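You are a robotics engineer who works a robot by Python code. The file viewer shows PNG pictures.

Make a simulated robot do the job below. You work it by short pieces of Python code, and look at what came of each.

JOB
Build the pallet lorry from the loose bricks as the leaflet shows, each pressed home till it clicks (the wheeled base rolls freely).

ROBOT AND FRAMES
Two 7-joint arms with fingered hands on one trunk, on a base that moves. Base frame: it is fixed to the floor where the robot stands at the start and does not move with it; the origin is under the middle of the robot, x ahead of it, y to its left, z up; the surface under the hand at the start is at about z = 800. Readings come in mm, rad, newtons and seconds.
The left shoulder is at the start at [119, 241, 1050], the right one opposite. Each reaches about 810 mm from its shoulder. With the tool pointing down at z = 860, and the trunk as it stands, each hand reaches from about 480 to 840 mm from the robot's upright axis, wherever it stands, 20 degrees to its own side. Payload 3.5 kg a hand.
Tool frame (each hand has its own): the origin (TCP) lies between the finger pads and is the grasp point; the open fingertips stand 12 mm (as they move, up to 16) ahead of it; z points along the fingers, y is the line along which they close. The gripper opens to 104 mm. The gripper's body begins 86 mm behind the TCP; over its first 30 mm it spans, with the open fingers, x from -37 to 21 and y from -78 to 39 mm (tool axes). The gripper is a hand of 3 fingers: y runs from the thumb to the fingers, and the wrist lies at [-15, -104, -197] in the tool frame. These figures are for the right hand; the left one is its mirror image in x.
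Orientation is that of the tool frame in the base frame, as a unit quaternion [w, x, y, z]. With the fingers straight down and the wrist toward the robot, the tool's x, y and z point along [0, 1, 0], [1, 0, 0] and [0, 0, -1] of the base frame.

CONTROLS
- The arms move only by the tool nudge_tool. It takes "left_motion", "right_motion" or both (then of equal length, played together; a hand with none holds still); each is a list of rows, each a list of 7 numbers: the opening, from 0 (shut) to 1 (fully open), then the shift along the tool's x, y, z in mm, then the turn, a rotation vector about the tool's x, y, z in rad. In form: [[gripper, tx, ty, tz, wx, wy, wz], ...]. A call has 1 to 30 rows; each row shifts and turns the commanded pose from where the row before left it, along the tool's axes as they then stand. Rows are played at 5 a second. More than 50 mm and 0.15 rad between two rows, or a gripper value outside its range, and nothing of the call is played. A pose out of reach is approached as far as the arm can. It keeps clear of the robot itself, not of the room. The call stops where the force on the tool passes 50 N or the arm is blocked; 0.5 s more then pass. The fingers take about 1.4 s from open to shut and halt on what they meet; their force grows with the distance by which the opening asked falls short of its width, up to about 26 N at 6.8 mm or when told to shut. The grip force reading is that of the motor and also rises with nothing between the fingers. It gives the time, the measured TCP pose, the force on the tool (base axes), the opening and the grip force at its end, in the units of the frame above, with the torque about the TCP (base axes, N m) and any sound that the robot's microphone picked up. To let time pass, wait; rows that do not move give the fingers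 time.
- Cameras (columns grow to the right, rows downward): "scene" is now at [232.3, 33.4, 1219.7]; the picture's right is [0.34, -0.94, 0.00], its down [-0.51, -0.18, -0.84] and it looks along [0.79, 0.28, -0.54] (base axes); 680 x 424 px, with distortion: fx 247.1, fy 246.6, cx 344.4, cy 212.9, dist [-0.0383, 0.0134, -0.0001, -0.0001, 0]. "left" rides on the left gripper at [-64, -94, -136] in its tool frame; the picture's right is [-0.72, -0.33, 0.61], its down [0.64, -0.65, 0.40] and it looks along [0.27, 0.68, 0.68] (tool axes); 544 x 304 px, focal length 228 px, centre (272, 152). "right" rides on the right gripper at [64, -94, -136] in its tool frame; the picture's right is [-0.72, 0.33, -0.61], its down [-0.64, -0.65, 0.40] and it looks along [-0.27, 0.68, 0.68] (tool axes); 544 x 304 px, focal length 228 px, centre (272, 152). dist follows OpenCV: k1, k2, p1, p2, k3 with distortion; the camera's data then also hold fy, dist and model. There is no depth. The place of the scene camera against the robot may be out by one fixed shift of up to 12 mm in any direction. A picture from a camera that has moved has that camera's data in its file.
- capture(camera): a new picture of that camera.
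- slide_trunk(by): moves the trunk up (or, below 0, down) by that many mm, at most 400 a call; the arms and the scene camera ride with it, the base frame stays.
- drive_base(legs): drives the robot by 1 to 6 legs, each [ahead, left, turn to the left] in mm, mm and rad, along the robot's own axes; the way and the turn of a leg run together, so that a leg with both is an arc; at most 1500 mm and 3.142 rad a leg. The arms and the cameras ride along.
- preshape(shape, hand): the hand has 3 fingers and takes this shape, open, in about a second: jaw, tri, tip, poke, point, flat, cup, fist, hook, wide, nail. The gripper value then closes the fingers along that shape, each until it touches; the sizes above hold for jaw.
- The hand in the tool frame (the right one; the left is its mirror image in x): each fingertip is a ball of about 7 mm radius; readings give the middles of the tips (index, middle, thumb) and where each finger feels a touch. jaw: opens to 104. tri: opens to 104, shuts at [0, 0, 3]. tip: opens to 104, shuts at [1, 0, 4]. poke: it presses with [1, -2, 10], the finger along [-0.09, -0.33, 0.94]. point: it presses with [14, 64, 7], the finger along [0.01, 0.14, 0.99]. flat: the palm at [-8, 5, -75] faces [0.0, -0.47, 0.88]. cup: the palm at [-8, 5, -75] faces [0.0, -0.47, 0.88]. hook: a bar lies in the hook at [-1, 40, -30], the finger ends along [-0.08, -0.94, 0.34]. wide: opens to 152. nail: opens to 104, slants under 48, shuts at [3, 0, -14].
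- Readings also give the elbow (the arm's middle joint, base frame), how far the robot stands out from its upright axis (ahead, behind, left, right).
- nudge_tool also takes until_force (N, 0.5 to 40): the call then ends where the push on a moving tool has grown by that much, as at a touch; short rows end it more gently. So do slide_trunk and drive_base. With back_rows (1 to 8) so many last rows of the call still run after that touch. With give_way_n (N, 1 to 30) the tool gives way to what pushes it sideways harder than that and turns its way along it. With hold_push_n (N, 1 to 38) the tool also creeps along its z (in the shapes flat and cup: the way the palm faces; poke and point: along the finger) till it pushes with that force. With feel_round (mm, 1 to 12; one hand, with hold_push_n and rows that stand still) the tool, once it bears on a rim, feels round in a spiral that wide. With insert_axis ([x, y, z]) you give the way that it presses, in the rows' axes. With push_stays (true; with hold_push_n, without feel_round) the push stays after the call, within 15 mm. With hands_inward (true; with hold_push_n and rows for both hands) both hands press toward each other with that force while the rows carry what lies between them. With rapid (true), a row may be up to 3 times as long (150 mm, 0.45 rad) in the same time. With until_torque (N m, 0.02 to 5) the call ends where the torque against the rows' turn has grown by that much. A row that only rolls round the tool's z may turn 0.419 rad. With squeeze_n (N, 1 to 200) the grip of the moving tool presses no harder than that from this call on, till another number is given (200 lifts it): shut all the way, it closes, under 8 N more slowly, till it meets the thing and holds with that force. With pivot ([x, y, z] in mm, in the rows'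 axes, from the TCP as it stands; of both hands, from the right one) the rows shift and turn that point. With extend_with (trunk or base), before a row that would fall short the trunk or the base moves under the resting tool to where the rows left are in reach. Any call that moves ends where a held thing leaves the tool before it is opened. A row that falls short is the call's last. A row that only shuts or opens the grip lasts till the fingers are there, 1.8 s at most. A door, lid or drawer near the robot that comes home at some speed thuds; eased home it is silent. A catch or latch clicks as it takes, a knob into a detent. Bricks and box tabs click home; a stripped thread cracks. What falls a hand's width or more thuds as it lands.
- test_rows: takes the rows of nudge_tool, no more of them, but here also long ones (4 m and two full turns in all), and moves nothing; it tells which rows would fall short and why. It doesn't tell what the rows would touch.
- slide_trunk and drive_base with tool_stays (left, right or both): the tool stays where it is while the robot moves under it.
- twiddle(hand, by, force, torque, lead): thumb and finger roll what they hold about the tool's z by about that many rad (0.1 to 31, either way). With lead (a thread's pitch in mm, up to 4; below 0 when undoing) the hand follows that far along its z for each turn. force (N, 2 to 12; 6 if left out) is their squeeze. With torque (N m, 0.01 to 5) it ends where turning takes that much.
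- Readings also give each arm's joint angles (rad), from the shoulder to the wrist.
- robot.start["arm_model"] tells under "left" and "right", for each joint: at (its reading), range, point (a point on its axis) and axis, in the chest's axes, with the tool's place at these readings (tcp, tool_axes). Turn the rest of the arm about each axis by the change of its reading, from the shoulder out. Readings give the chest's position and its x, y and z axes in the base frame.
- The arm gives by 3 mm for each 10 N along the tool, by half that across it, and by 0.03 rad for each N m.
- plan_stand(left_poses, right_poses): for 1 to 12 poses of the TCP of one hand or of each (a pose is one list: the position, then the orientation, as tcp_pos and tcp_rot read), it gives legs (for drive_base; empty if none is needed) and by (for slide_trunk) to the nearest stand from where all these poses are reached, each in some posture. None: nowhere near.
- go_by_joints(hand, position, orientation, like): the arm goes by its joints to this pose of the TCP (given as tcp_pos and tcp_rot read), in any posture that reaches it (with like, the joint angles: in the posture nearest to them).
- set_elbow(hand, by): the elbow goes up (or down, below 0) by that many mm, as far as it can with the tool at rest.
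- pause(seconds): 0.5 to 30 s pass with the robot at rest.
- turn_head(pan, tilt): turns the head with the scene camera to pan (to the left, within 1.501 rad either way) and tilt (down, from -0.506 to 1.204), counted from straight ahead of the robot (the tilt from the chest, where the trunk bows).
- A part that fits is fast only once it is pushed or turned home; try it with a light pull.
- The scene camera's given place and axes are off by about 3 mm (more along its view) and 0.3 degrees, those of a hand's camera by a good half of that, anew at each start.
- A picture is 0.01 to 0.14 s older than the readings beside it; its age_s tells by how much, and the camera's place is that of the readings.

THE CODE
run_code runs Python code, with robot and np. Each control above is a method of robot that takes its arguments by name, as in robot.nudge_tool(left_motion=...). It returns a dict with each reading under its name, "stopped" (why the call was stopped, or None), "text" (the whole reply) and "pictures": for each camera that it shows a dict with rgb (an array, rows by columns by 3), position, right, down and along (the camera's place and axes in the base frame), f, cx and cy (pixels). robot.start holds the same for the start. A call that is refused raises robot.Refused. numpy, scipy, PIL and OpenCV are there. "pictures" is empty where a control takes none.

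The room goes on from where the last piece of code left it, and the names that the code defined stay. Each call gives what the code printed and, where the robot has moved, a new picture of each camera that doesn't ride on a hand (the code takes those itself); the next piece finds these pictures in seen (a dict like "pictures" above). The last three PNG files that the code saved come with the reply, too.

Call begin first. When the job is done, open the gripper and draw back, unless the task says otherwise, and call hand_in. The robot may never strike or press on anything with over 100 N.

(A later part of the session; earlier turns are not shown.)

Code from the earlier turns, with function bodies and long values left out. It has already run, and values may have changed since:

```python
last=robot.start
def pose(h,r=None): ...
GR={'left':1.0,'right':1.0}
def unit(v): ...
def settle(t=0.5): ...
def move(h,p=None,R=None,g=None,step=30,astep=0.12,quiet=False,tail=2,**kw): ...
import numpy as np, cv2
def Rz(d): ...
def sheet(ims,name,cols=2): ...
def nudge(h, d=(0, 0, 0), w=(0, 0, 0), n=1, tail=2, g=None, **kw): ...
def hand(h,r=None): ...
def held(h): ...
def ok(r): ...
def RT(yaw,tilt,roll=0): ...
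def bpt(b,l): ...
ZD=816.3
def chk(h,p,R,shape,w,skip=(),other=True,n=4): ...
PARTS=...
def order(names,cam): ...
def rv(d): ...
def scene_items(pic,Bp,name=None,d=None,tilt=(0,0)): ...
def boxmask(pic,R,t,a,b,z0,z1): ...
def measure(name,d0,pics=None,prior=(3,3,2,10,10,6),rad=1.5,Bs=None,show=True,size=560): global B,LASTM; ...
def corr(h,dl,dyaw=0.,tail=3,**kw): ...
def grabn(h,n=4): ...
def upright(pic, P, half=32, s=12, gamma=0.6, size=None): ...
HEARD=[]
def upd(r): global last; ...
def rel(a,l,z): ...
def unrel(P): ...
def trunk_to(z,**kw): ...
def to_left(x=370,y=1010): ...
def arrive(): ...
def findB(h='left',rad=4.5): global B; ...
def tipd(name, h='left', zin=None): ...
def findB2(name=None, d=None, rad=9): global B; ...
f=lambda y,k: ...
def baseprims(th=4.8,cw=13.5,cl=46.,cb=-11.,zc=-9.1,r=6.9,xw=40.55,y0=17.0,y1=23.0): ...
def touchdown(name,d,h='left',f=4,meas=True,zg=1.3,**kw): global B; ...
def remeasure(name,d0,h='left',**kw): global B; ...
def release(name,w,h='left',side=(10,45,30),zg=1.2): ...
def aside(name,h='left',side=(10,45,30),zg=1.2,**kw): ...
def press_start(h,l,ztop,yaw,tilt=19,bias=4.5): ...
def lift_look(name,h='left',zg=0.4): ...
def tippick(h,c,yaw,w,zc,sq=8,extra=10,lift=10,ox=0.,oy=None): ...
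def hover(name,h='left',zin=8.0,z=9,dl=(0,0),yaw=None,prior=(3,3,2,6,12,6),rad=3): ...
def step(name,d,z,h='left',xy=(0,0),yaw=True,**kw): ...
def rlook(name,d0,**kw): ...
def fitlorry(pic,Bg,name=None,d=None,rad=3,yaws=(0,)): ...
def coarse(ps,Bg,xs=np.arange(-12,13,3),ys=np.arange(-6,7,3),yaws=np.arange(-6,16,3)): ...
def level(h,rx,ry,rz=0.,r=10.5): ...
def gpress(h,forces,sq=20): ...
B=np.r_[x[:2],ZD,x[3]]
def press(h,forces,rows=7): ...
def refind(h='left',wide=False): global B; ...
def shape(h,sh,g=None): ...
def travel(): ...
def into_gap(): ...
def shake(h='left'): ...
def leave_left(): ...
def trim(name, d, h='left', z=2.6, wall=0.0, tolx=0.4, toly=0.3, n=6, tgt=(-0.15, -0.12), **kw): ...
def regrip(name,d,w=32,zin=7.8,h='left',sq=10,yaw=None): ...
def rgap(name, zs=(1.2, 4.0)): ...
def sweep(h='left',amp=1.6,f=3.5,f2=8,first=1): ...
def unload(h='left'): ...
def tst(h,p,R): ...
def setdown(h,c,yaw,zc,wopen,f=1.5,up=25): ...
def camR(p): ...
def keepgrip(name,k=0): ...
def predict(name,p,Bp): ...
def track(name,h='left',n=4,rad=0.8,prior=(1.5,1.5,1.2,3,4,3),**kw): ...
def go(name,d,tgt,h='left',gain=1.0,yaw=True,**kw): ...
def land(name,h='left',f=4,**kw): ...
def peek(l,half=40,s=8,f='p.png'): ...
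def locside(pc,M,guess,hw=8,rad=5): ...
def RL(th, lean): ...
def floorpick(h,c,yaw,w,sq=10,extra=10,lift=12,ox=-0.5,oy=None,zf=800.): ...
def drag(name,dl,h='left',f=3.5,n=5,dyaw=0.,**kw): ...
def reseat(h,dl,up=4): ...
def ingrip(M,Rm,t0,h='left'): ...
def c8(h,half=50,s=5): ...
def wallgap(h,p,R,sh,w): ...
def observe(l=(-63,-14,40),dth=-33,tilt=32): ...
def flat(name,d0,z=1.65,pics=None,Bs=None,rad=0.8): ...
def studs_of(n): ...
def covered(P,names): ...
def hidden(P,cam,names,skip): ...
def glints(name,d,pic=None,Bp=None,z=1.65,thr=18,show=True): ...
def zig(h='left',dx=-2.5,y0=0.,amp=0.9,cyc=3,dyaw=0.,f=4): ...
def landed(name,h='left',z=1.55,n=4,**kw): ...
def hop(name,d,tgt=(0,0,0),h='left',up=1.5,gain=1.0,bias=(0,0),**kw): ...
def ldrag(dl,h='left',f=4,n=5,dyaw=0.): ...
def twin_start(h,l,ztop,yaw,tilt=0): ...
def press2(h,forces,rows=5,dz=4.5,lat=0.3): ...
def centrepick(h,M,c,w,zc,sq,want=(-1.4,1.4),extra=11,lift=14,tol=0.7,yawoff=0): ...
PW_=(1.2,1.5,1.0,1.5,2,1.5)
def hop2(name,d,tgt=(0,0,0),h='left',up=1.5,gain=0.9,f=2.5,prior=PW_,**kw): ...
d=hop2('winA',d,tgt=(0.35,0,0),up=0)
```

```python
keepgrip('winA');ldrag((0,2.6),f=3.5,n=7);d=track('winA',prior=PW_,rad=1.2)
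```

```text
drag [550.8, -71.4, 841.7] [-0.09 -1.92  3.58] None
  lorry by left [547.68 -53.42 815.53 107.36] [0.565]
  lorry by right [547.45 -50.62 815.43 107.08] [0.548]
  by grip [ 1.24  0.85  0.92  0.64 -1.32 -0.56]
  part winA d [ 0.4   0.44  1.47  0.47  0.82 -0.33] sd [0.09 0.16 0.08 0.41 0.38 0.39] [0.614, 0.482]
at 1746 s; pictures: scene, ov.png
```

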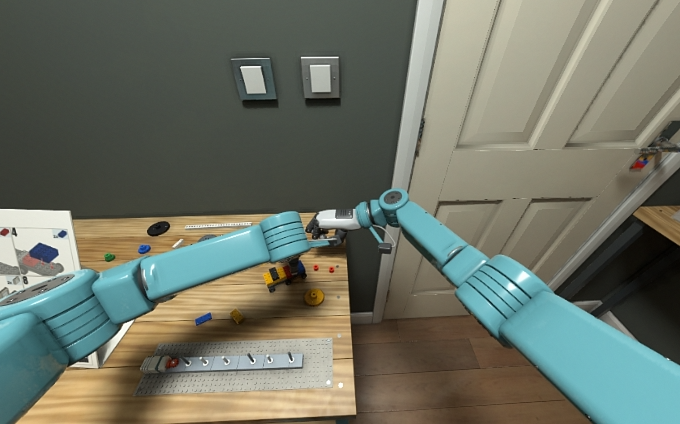

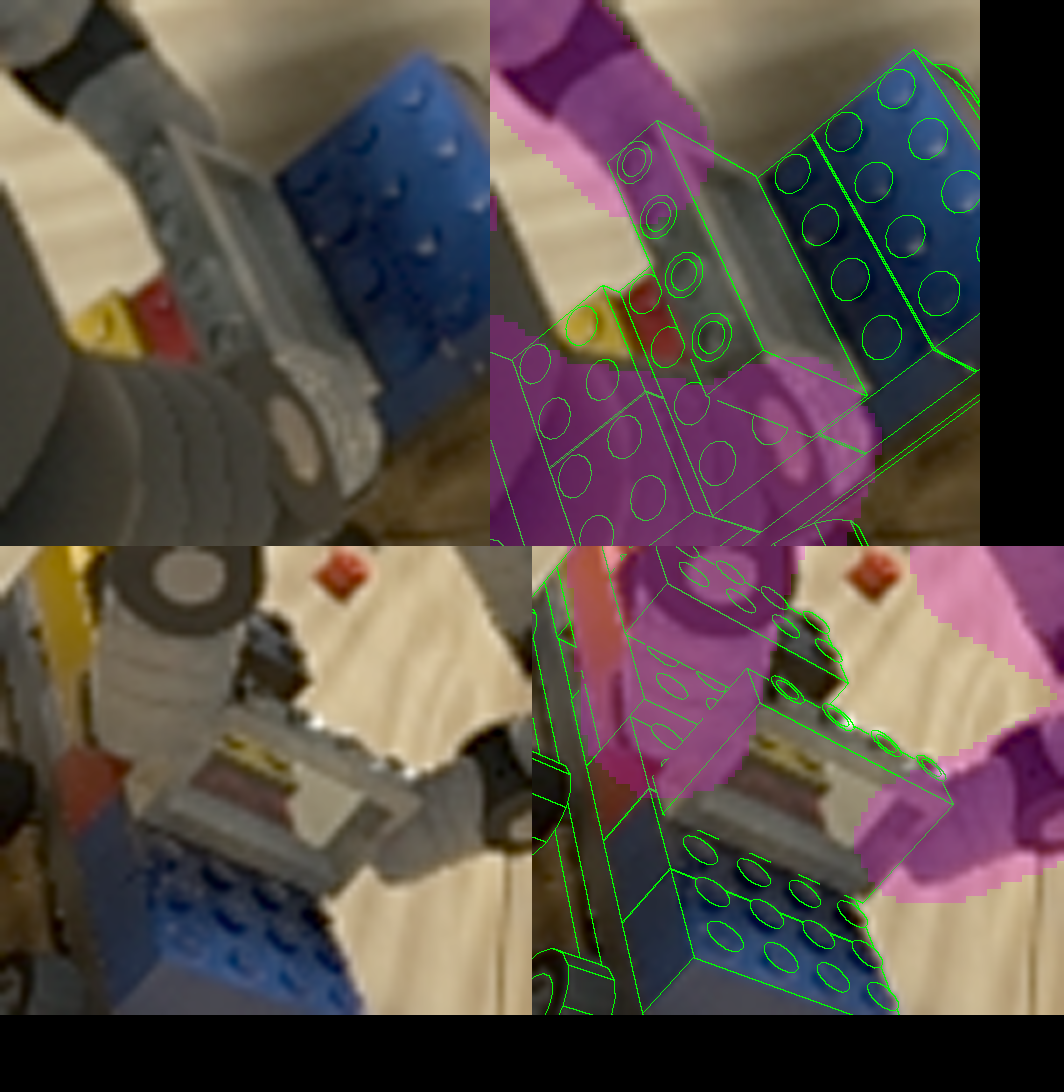

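```python
keepgrip('winA');ldrag((0,-3.6),f=4.5,n=9);d=track('winA',prior=PW_,rad=1.2)
```

```text
drag [552.0, -69.9, 842.6] [-0.06  2.43  4.31] None
  lorry by left [547.43 -53.45 815.81 107.3 ] [0.578]
  lorry by right [547.73 -51.28 815.27 107.11] [0.529]
  by grip [ 1.   -0.74  0.99  0.7   0.68 -0.36]
  part winA d [0.2  0.6  1.36 1.64 3.8  0.42] sd [0.09 0.16 0.09 0.46 0.39 0.38] [0.623, 0.48]
at 1749 s; pictures: scene, ov.png
```

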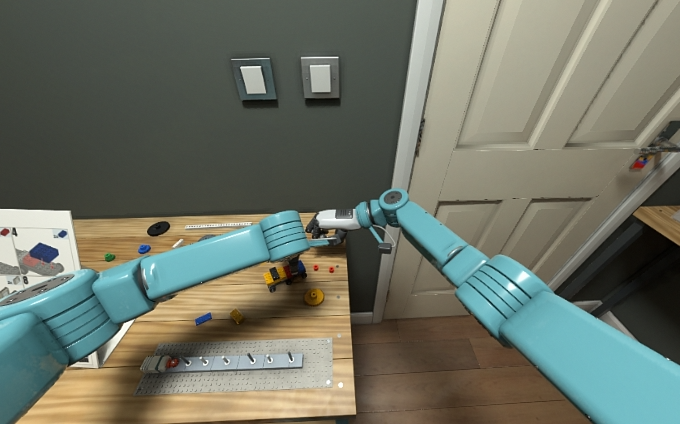

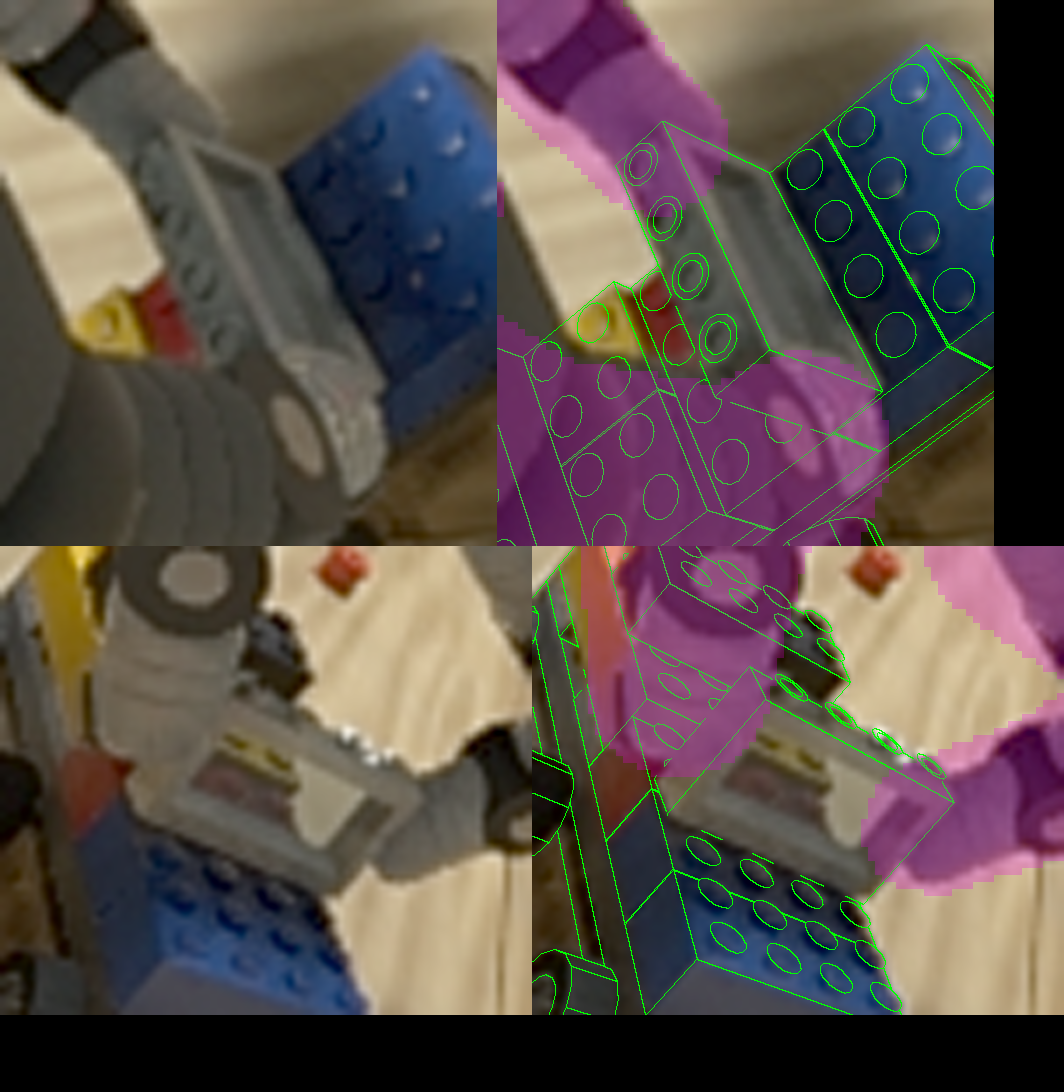

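```python
ldrag((0,1.6),f=1.5,n=4);unload()
d=track('winA',prior=PW_,rad=1.2,show=False)
r=nudge('left',(0,0,0),g=41/104,tail=3);hand('left')
d=remeasure('winA',d,prior=PW_,rad=1.0,show=False)
ok(nudge('left',(0,0,-7.3),n=6,tail=3,until_force=2.5));print(last['left_tcp_pos'])
d=remeasure('winA',d,prior=PW_,rad=1.0)
pc=LASTM[0][0];Bl=LASTM[1][0];c=np.array(PARTS['winA'][2])+d[:3]+rv(d[3:6])@np.array([0,0,5.5]);print('grip point in tool',pc['R'].T@(bpt(Bl,c)-pc['tcp']))
```

```text
drag [552.2, -69.9, 843.0] [0.12 0.31 1.27] None
  lorry by left [548.41 -53.3  815.8  106.93] [0.597]
  lorry by right [548.1  -50.66 815.33 106.6 ] [0.535]
  by grip [ 0.37 -0.36  2.15  0.54  0.76  0.13]
  part winA d [0.39 0.46 1.41 1.2  2.33 0.59] sd [0.1  0.13 0.08 0.38 0.43 0.39] [0.664, 0.487]
  tips [[0.2, 26.1, 4.3], [9.8, -4.5, -46.6], [-0.4, -27.4, 3.3]] touch None w 40.6 gf 0.0
  lorry by left [547.66 -53.13 816.24 106.95] [0.13 0.09 0.19 0.12] [0.627]
  lorry by right [547.92 -50.45 815.43 106.49] [0.06 0.19 0.11 0.08] [0.532]
  part winA d [0.42 0.75 1.38 2.51 1.53 0.34] sd [0.1  0.13 0.09 0.38 0.38 0.28] [0.653, 0.547]
[553.6, -69.6, 835.0]
  lorry by left [547.14 -52.49 817.01 108.35] [0.1  0.09 0.17 0.11] [0.636]
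  lorry by right [547.91 -50.22 815.28 106.57] [0.06 0.19 0.11 0.07] [0.523]
  part winA d [-0.87  1.7   2.07  3.   -0.09 -0.4 ] sd [0.11 0.16 0.09 0.42 0.45 0.35] [0.652, 0.524]
grip point in tool [-2.64 -2.11  0.85]
at 1756 s; pictures: scene, ov.png
```

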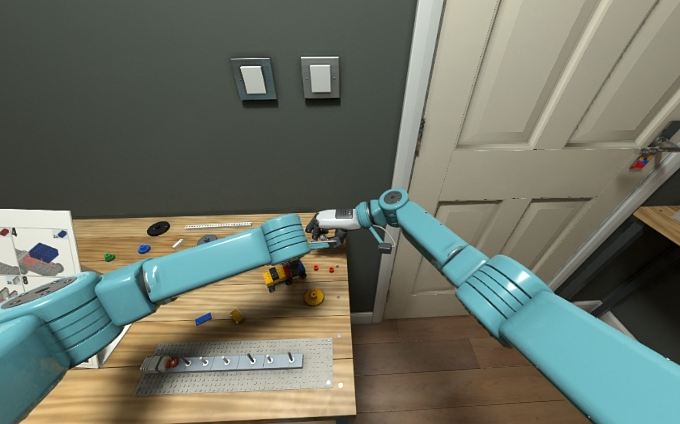

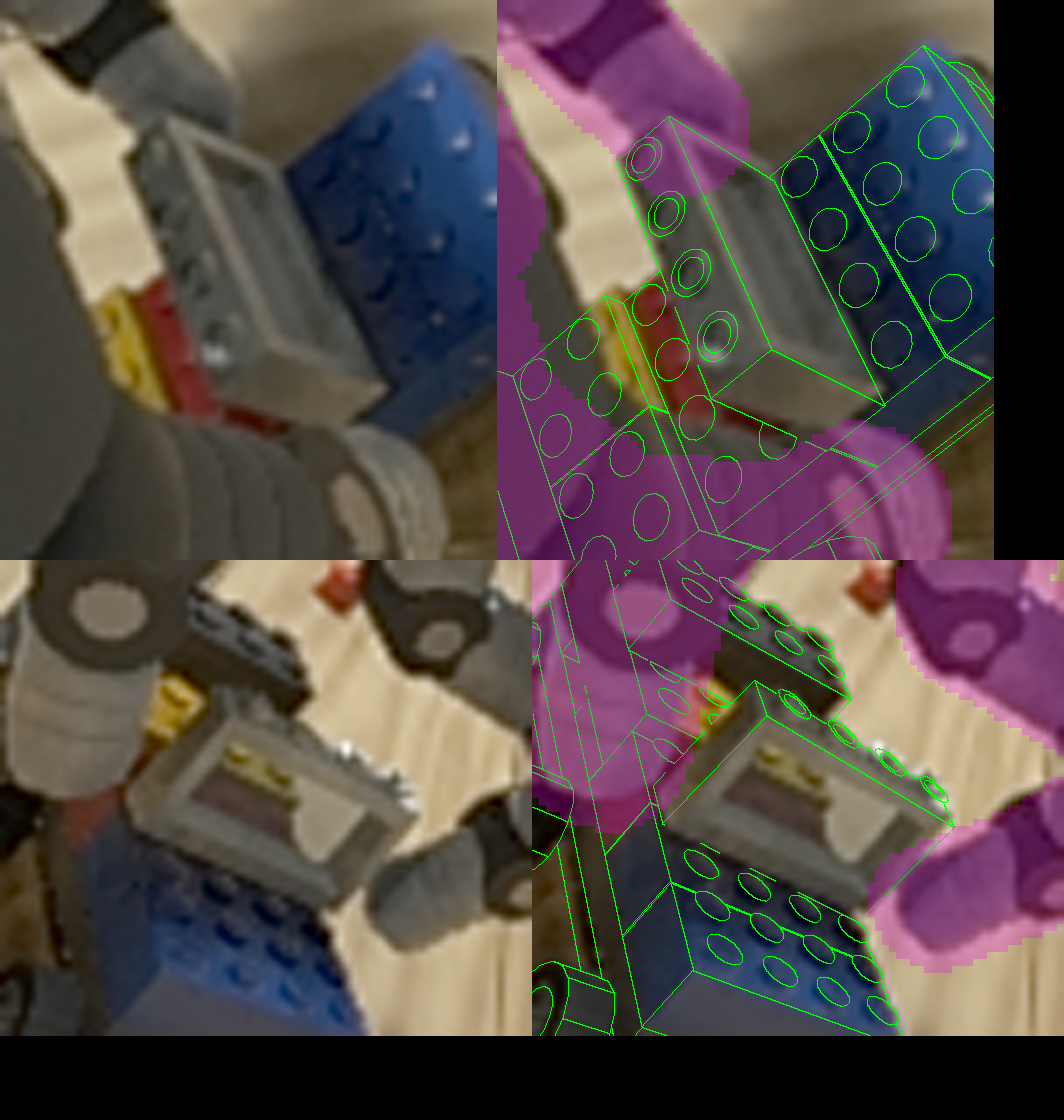

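```python
B[:]=[548,-53,ZD,106.8]
nudge('left',(0,0,0.8),tail=1);GR['left']=0.
r=upd(robot.nudge_tool(left_motion=[[0]*7]*3,squeeze_n=7));print(r['left_tcp_pos'],r['left_ft_force']);hand('left')
r=upd(robot.nudge_tool(left_motion=[[0]*7]*4,squeeze_n=20));print(r['left_tcp_pos'],r['left_ft_force']);hand('left')
d=remeasure('winA',[0.3,0.4,1.4,1,1,0],prior=PW_,rad=1.0);keepgrip('winA')
```

```text
[553.1, -71.0, 833.6] [0.5, -0.2, 0.3]
  tips [[0.3, 19.5, 4.0], [8.7, -3.7, -53.0], [-0.2, -22.1, 3.2]] touch [[-0.3, 15.3, 3.8], None, [-0.2, -17.5, 2.7]] w 26.1 gf 7.2
[553.2, -70.9, 833.7] [-0.5, 0.2, -0.4]
  tips [[1.0, 19.1, 3.9], [8.0, -2.8, -57.8], [0.0, -20.7, 3.4]] touch [[0.3, 15.4, 4.3], None, [0.5, -16.8, 3.1]] w 23.0 gf 19.6
  lorry by left [548.07 -52.52 815.58 107.61] [0.06 0.07 0.13 0.06] [0.589]
  lorry by right [548.08 -49.89 815.67 107.34] [0.06 0.2  0.12 0.08] [0.537]
  part winA d [0.16 0.53 1.28 2.04 2.8  0.27] sd [0.1  0.2  0.08 0.47 0.39 0.4 ] [0.633, 0.484]
at 1759 s; pictures: scene, ov.png
```

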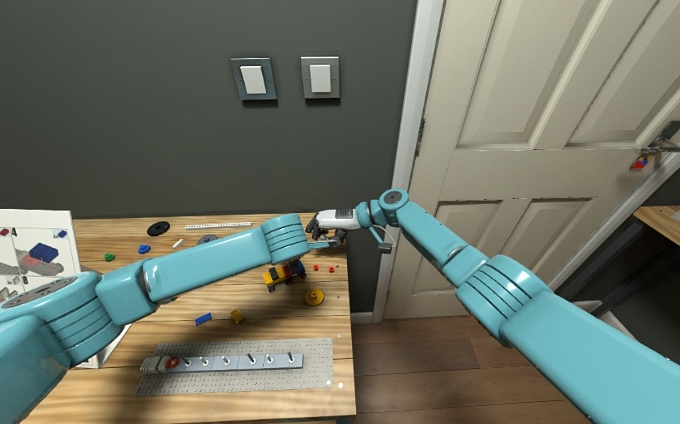

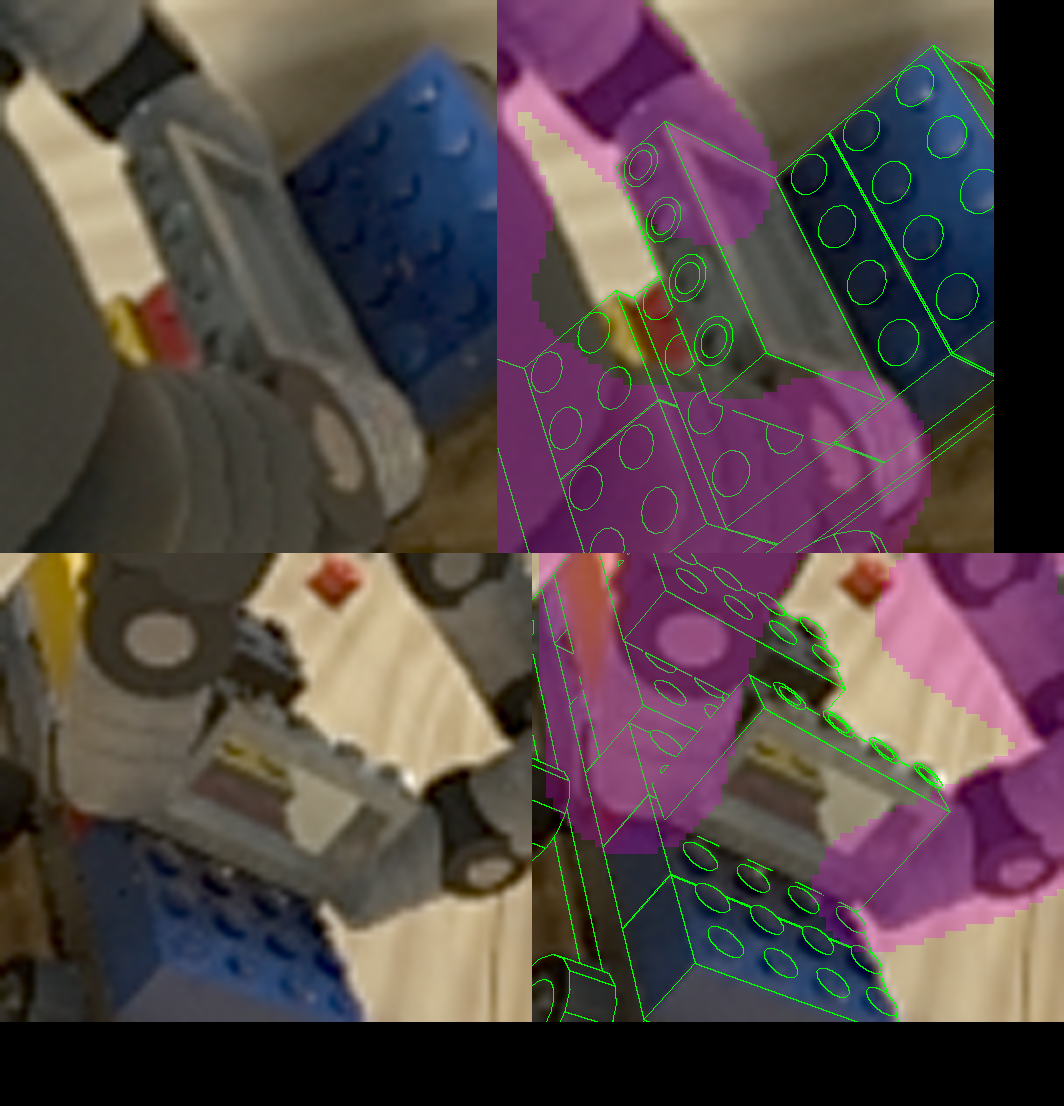

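```python
ck=press2('left',[5,9,13,17,20],rows=5,dz=3.5);print(ck)
d=track('winA',prior=PW_,rad=1.2)
```

```text
5 [553.3, -70.1, 834.4] [-0.   0.6  3.7] [1.0, 19.1, 3.9] [0.0, -20.7, 3.4] [[0.0, 14.5, 4.1], None, [0.2, -17.1, 3.3]] None
9 [553.0, -71.0, 835.0] [-0.3  0.3  7.5] [1.0, 19.1, 3.9] [0.0, -20.7, 3.4] [[-0.5, 14.9, 3.9], None, [-0.1, -15.5, 4.4]] None
13 [552.7, -71.2, 827.1] [-0.1  1.   8.3] [0.4, 16.8, 4.5] [0.7, -19.7, 2.9] [[-0.1, 15.2, 3.7], None, [0.1, -15.9, 2.0]] None
GUARD
False
  lorry by left [548.5  -53.53 815.75 107.73] [0.571]
  lorry by right [548.59 -51.03 815.23 107.6 ] [0.598]
  by grip [ 0.42  0.53 -6.33  1.8   2.94  0.08]
  part winA d [ 0.26  0.25 -7.02  2.55  2.6   0.57] sd [0.24 0.32 0.21 0.74 0.83 0.77] [0.818, 0.736]
at 1762 s; pictures: scene, ov.png
```

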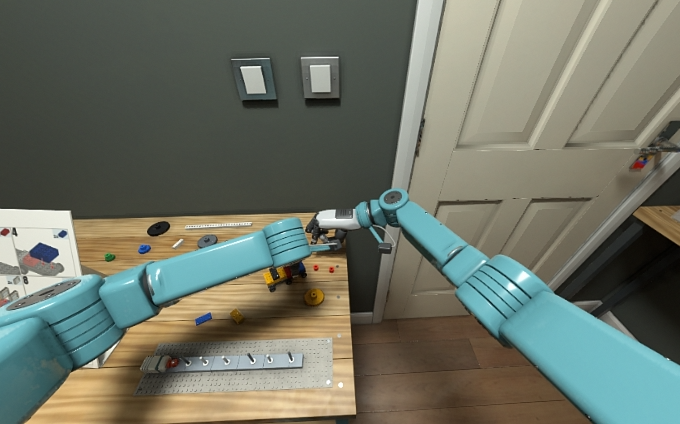

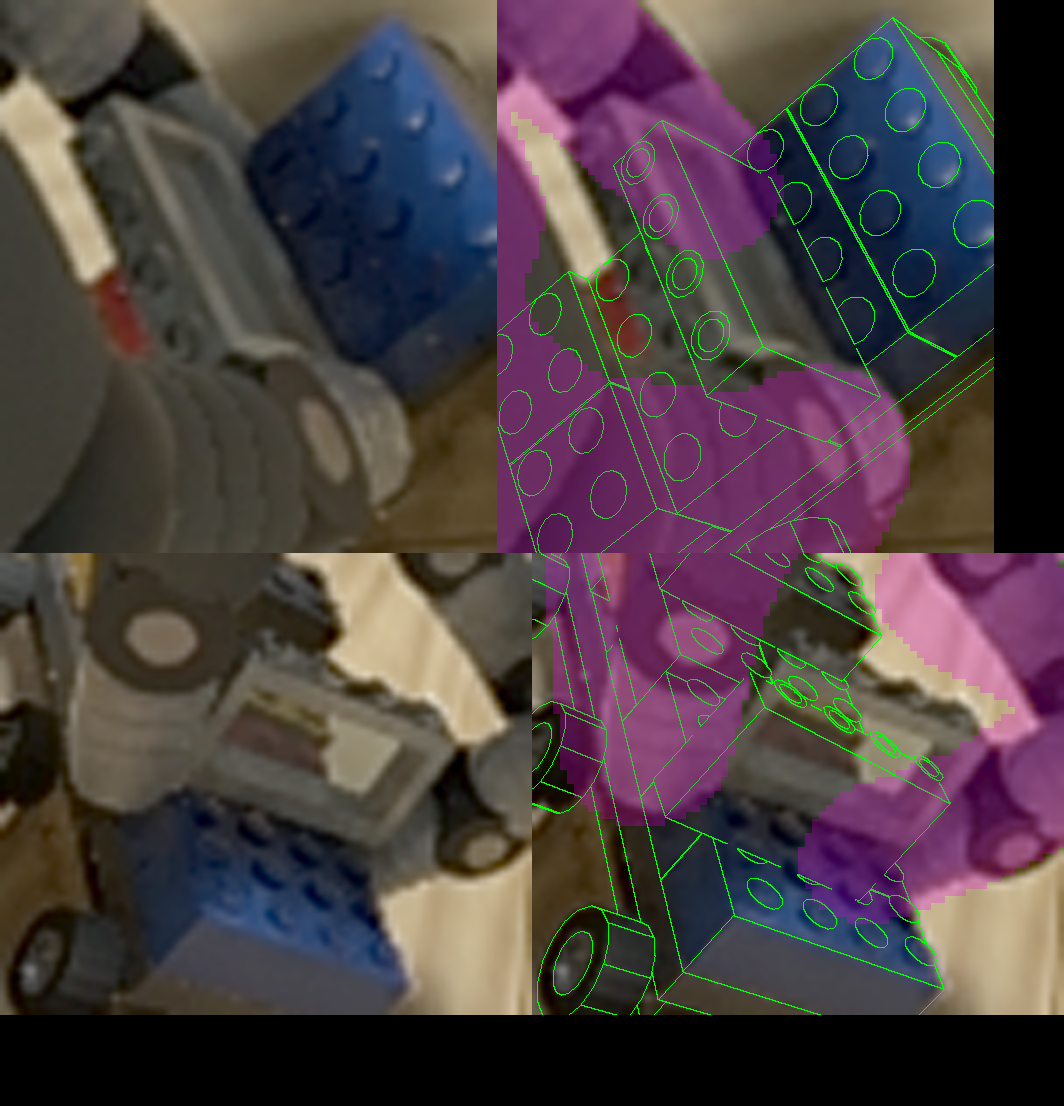

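```python
nudge('left',(0,0,1.5),n=2,tail=1)
r=nudge('left',(0,0,0),g=46/104,tail=3);hand('left')
ok(nudge('left',(0,0,24),n=8,tail=0));ok(nudge('left',(0,0,18),n=2,tail=0))
d=aside('winA',zg=1.0,prior=(1.5,1.5,1,2,4,2))
```

```text
tips [[-0.5, 30.0, 4.4], [9.0, -4.3, -46.6], [-0.2, -31.0, 3.9]] touch None w 45.8 gf 0.0
  lorry by left [547.68 -53.04 815.58 107.45] [0.04 0.04 0.13 0.04] [0.606]
  lorry by right [548.45 -50.85 815.5  107.59] [0.05 0.14 0.08 0.06] [0.451]
  part winA d [ 0.25  0.15  2.06 -5.6   2.01  0.12] sd [0.06 0.05 0.04 0.19 0.19 0.11] [0.444, 0.457]
at 1770 s; pictures: scene, ov.png
```

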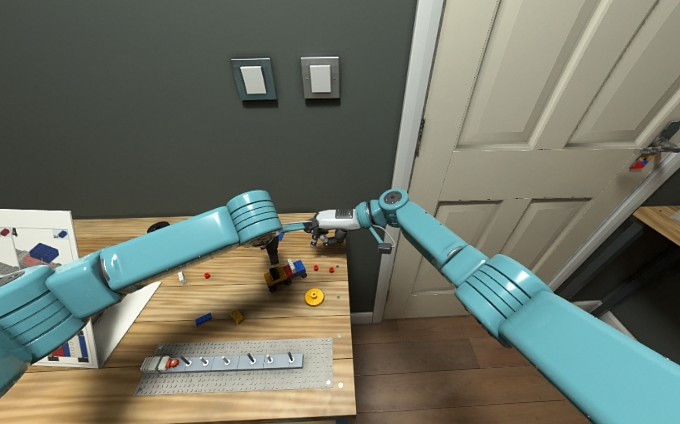

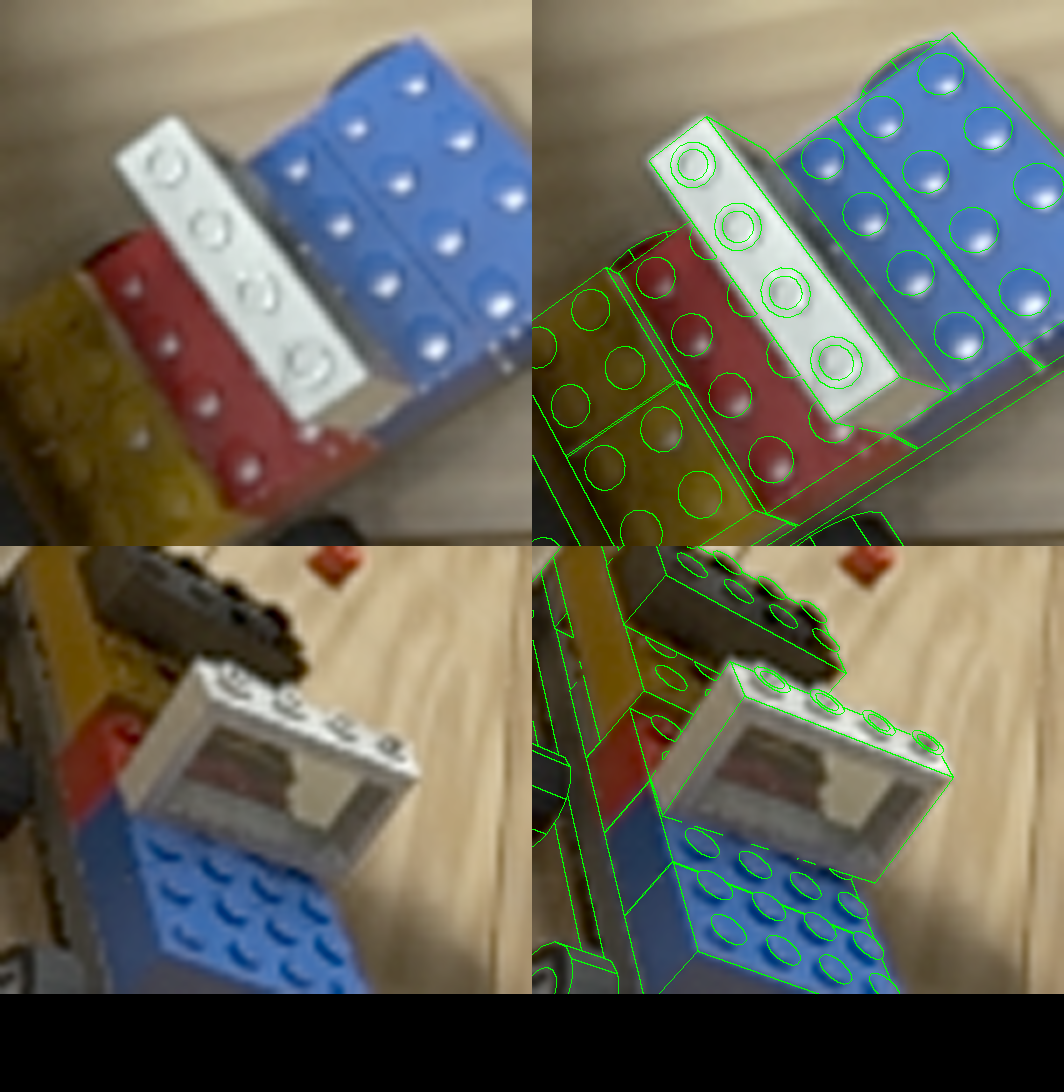

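```python
dw=d.copy()
shape('left','poke');GR['left']=0.
ok(nudge('left',(0,0,0),g=0.,tail=3));hand('left')
def poke_hover(h,l,yaw,tilt=21,bias=4.5,gap=2.5):
    s=1 if h=='right' else -1
    R=RT(yaw,tilt,roll=5*s);tp=np.array([2.2*s,-1.5+bias,2.6])
    P=bpt(B,(l[0],l[1],l[2]+7+gap))-R@tp
    m=chk(h,P,R,'poke',0,skip=('base','wheels'));assert m>5
    ok(move(h,P+[0,0,22],R,quiet=True,step=20));ok(move(h,P+[0,0,8],R,quiet=True,step=8,tail=3))
    e=P-pose(h)[0];ok(nudge(h,np.array([0,0,-8])+np.r_[e[:2],0]*0.5,n=4,tail=3,until_force=2.5));print(last[h+'_tcp_pos'],P);hand(h)
def ballview(l,name=None,d=None,half=22,s=14,f='p.png',r=7):
    ims=[]
    for h in('left','right'):
        pc=grabn(h,3);Bp=fitlorry(pc,B,name,d)[0] if name else fitlorry(pc,B)[0];P=bpt(Bp,l);print(h,Bp)
        a=upright(pc,P,half=half,s=s).copy();H,W=a.shape[:2];cv2.circle(a,(W//2,H//2),int(r*s),(0,255,0),1);cv2.line(a,(W//2,0),(W//2,H),(0,255,0),1)
        o=np.array(pc['position']);v=unit(P-o);ex=unit(np.cross(v,[0,0,1]));print('  picture right =',np.round(Rz(Bp[3]).T@ex,2));ims.append(a)
    sheet(ims,f,2)
lt=np.array(PARTS['winA'][2])+dw[:3]+rv(dw[3:6])@np.array([0,-6,20.9]);print(lt)
poke_hover('left',lt,B[3]-90)
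ballview(lt+[0,0,9.5],'winA',dw)
```

```text
tips [[-2.0, 1.3, 3.7], [9.3, -4.1, -46.9], [-5.9, -3.3, -41.6]] touch None w 0.0 gf 0.0
[-18.99  -3.79  33.03]
chk left [(57.9, 'otherhand'), (60.8, 'ygear'), (63.7, 'bush1'), (92.0, 'bush2')]
[552.4, -67.2, 859.8] [552.77 -68.81 859.99]
  tips [[-2.0, 1.3, 3.7], [9.3, -4.1, -46.9], [-5.9, -3.3, -41.6]] touch None w 0.0 gf 0.1
left [548.29 -53.41 815.88 107.46]
  picture right = [-0.95 -0.32  0.  ]
right [548.53 -50.72 815.39 107.35]
  picture right = [-0.58 -0.82  0.  ]
at 1777 s; pictures: scene, p.png
```

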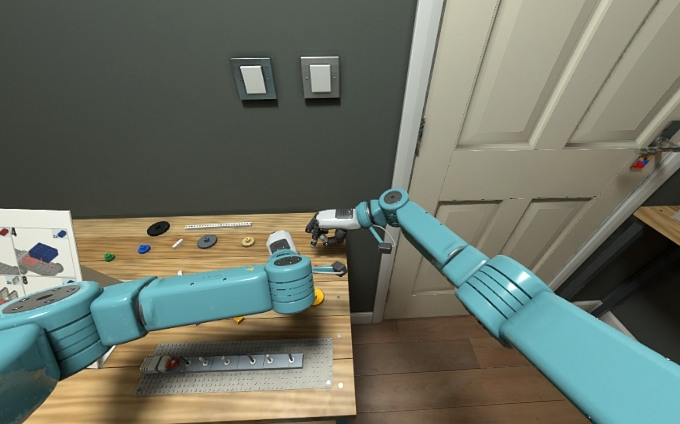

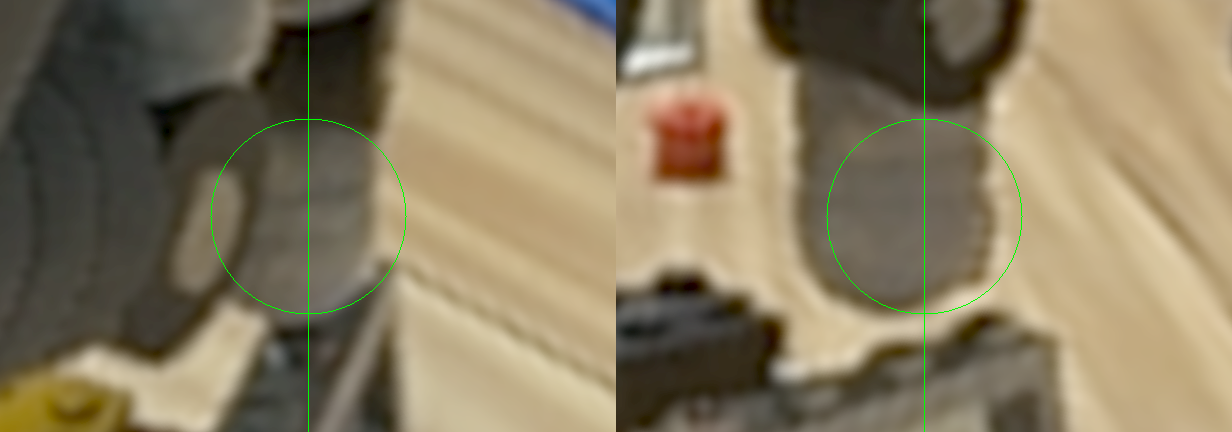

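```python
ok(corr('left',(-1.0,-2.5,0),n=1,tail=3))
r=nudge('left',(0,0,-5),n=10,tail=0,until_force=1.6);print(r['left_tcp_pos'],r['stopped'] is not None);settle();hand('left');print(last['left_mean force'])
lt2=lt+[0,-1,6.5];ballview(lt2,'winA',dw,half=26,s=12)
def wlook(name,d0,f='ov.png'):
    return remeasure(name,d0,prior=(1,1,1,3,4,1.5),rad=1.0)
dw=wlook('winA',dw)
```

```text
[554.3, -68.1, 855.2] True
  tips [[-3.1, -1.8, 2.3], [9.3, -4.1, -46.9], [-5.2, -4.3, -40.8]] touch None w 0.0 gf 0.1
[0.03, -0.08, 0.15]
left [547.96 -53.01 814.99 107.29]
  picture right = [-0.94 -0.33  0.  ]
right [548.27 -50.08 815.42 107.29]
  picture right = [-0.58 -0.82  0.  ]
  lorry by left [547.97 -53.   814.98 107.29] [0.06 0.07 0.08 0.04] [0.583]
  lorry by right [548.29 -50.04 815.39 107.28] [0.05 0.16 0.08 0.06] [0.499]
  part winA d [ 0.26  0.17  1.32 -1.94 -0.37  0.81] sd [0.06 0.08 0.08 0.24 0.29 0.16] [0.411, 0.449]
at 1781 s; pictures: scene, p.png, ov.png
```

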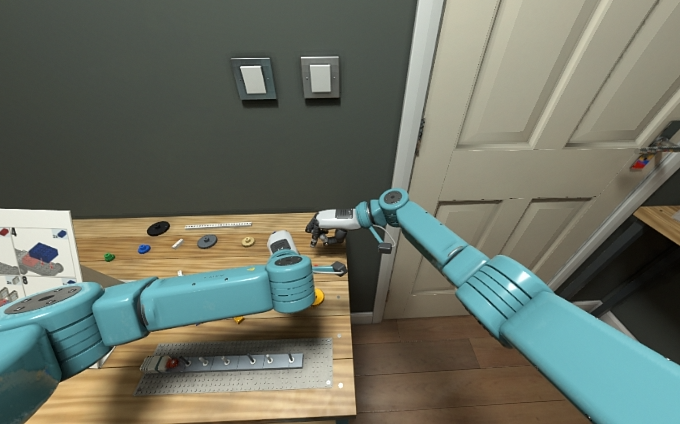

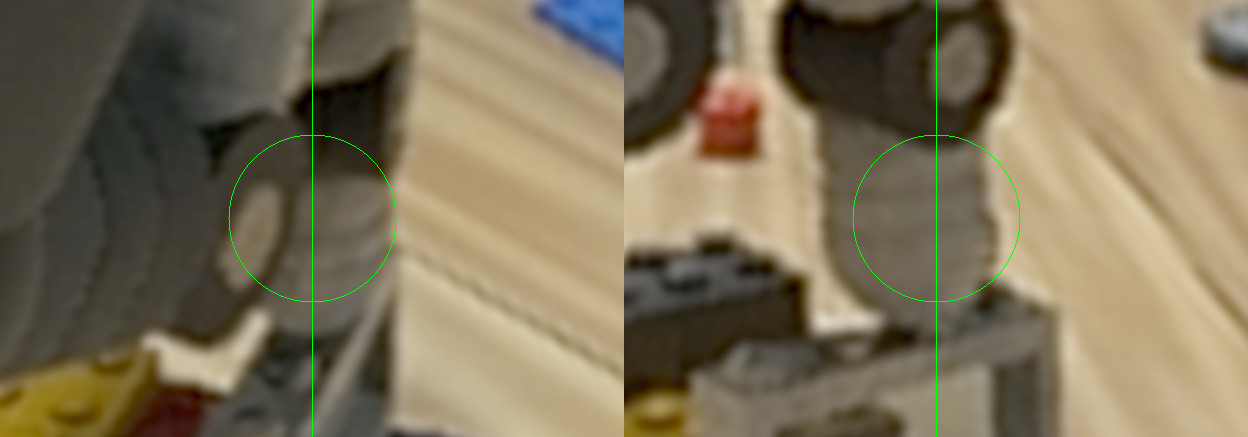

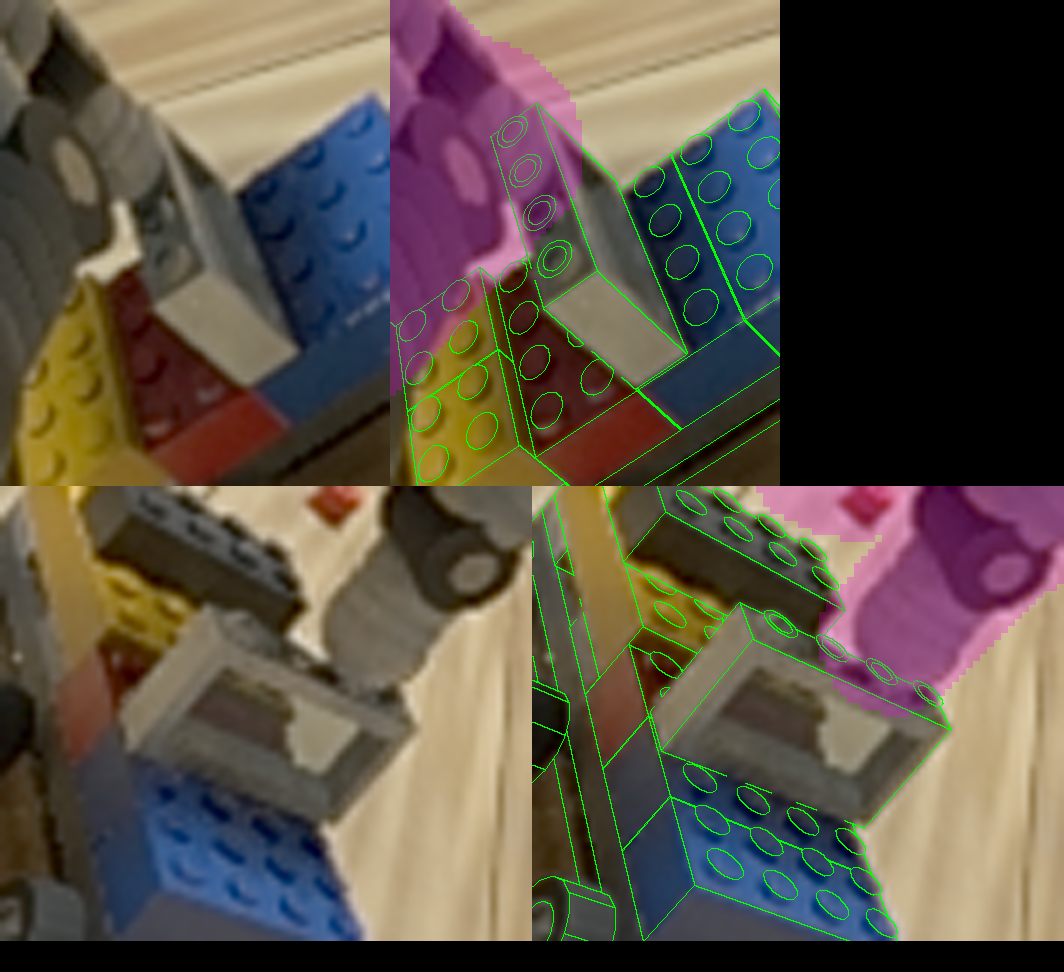

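```python
ok(nudge('left',(0,0,2.5),n=1,tail=0));ok(corr('left',(0.9,-1.5,0),n=1,tail=2))
r=nudge('left',(0,0,-6),n=12,tail=0,until_force=1.8);settle();print(last['left_tcp_pos'],last['left_mean force']);hand('left')
def loadstep(h,name,d,dz,dl=(0,0),show=True):
    n0=len(HEARD);r=nudge(h,Rz(B[3])@np.array([dl[0],dl[1],-dz]),n=3,tail=3);F=Rz(B[3]).T@np.array(r.get(h+'_mean force',r[h+'_ft_force']))
    print('load',r[h+'_tcp_pos'],np.round(F,1),r[h+'_fingertips'][0],r.get(h+'_touch'),r['stopped'])
    return remeasure(name,d,h='left',prior=(1,1,1,3,4,1.5),rad=1.0,show=show),F,len(HEARD)>n0
dw,F,ck=loadstep('left','winA',dw,1.2)
ballview((-20,-3,37.5),'winA',dw,half=26,s=12)
```

```text
[556.0, -68.6, 856.1] [-0.27, -0.61, 2.46]
  tips [[-1.7, 2.1, 3.4], [9.3, -4.1, -46.9], [-6.0, -3.0, -41.5]] touch [[-1.9, 3.5, 11.1], None, None] w 0.0 gf 0.0
load [558.2, -66.4, 855.4] [ 0.1 -1.5  2.3] [-2.5, 0.8, 3.1] [[-1.7, 1.4, 9.0], None, None] None
  lorry by left [549.   -53.27 816.27 107.57] [0.06 0.06 0.08 0.04] [0.566]
  lorry by right [547.7  -51.34 816.37 107.59] [0.06 0.2  0.11 0.07] [0.568]
  part winA d [ 0.19  0.89  1.6  -3.46  0.17  0.75] sd [0.06 0.09 0.08 0.28 0.29 0.14] [0.352, 0.501]
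left [548.86 -53.46 816.36 107.65]
  picture right = [-0.95 -0.32  0.  ]
right [547.68 -51.38 816.37 107.61]
  picture right = [-0.58 -0.82  0.  ]
at 1787 s; pictures: scene, ov.png, p.png
```

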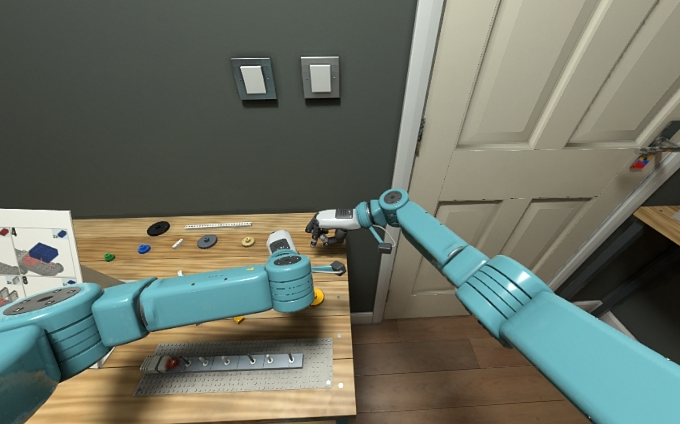

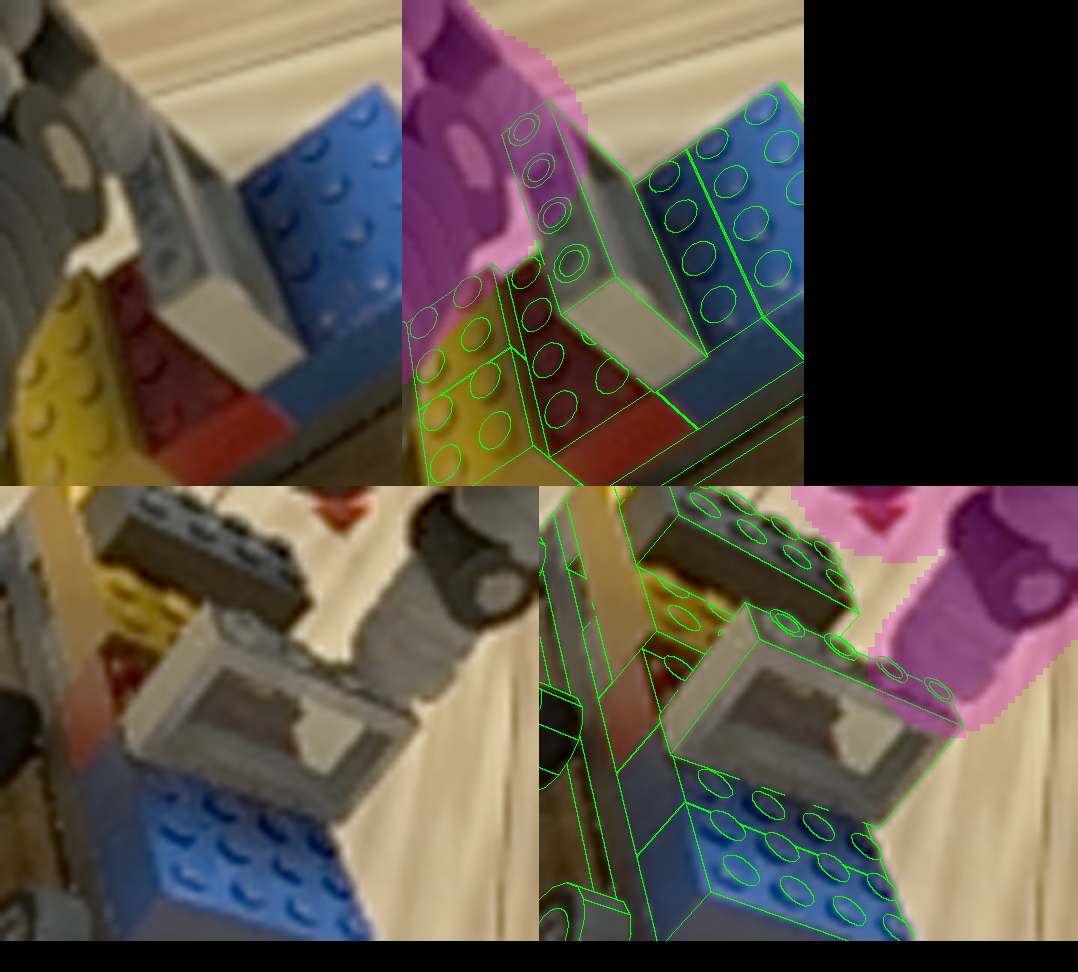

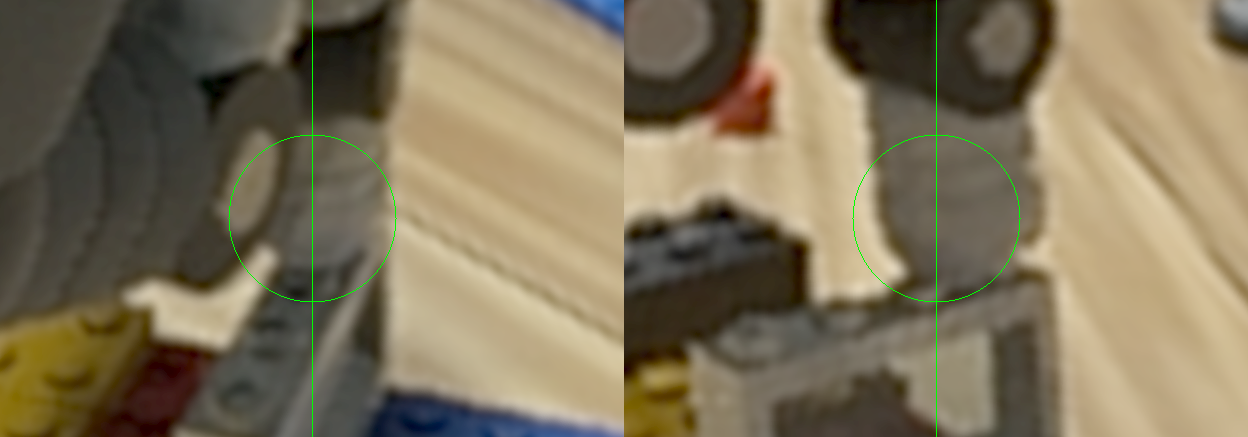

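```python
ok(nudge('left',(0,0,8),n=8,tail=0));ok(nudge('left',(0,0,22),n=2,tail=0))
shape('left','tip',g=6/104);GR['left']=0.
r=upd(robot.nudge_tool(left_motion=[[0]*7]*6,squeeze_n=6));hand('left')
dw=aside('winA',zg=1.2,prior=(1.5,1.5,1,3,4,2));hand('left')
```

```text
tips [[-2.3, 5.3, 4.2], [8.9, -1.8, -57.9], [0.4, -5.2, 3.6]] touch None w 0.0 gf 5.8
  lorry by left [547.98 -53.03 816.19 107.6 ] [0.03 0.03 0.1  0.03] [0.591]
  lorry by right [547.82 -50.5  815.3  107.63] [0.05 0.13 0.08 0.06] [0.448]
  part winA d [ 0.53  0.05  1.32 -1.76 -0.52  0.25] sd [0.06 0.06 0.04 0.19 0.2  0.11] [0.458, 0.465]
  tips [[-2.3, 5.3, 4.2], [8.9, -1.5, -58.5], [0.4, -5.2, 3.6]] touch None w 0.0 gf 6.1
at 1797 s; pictures: scene, ov.png
```

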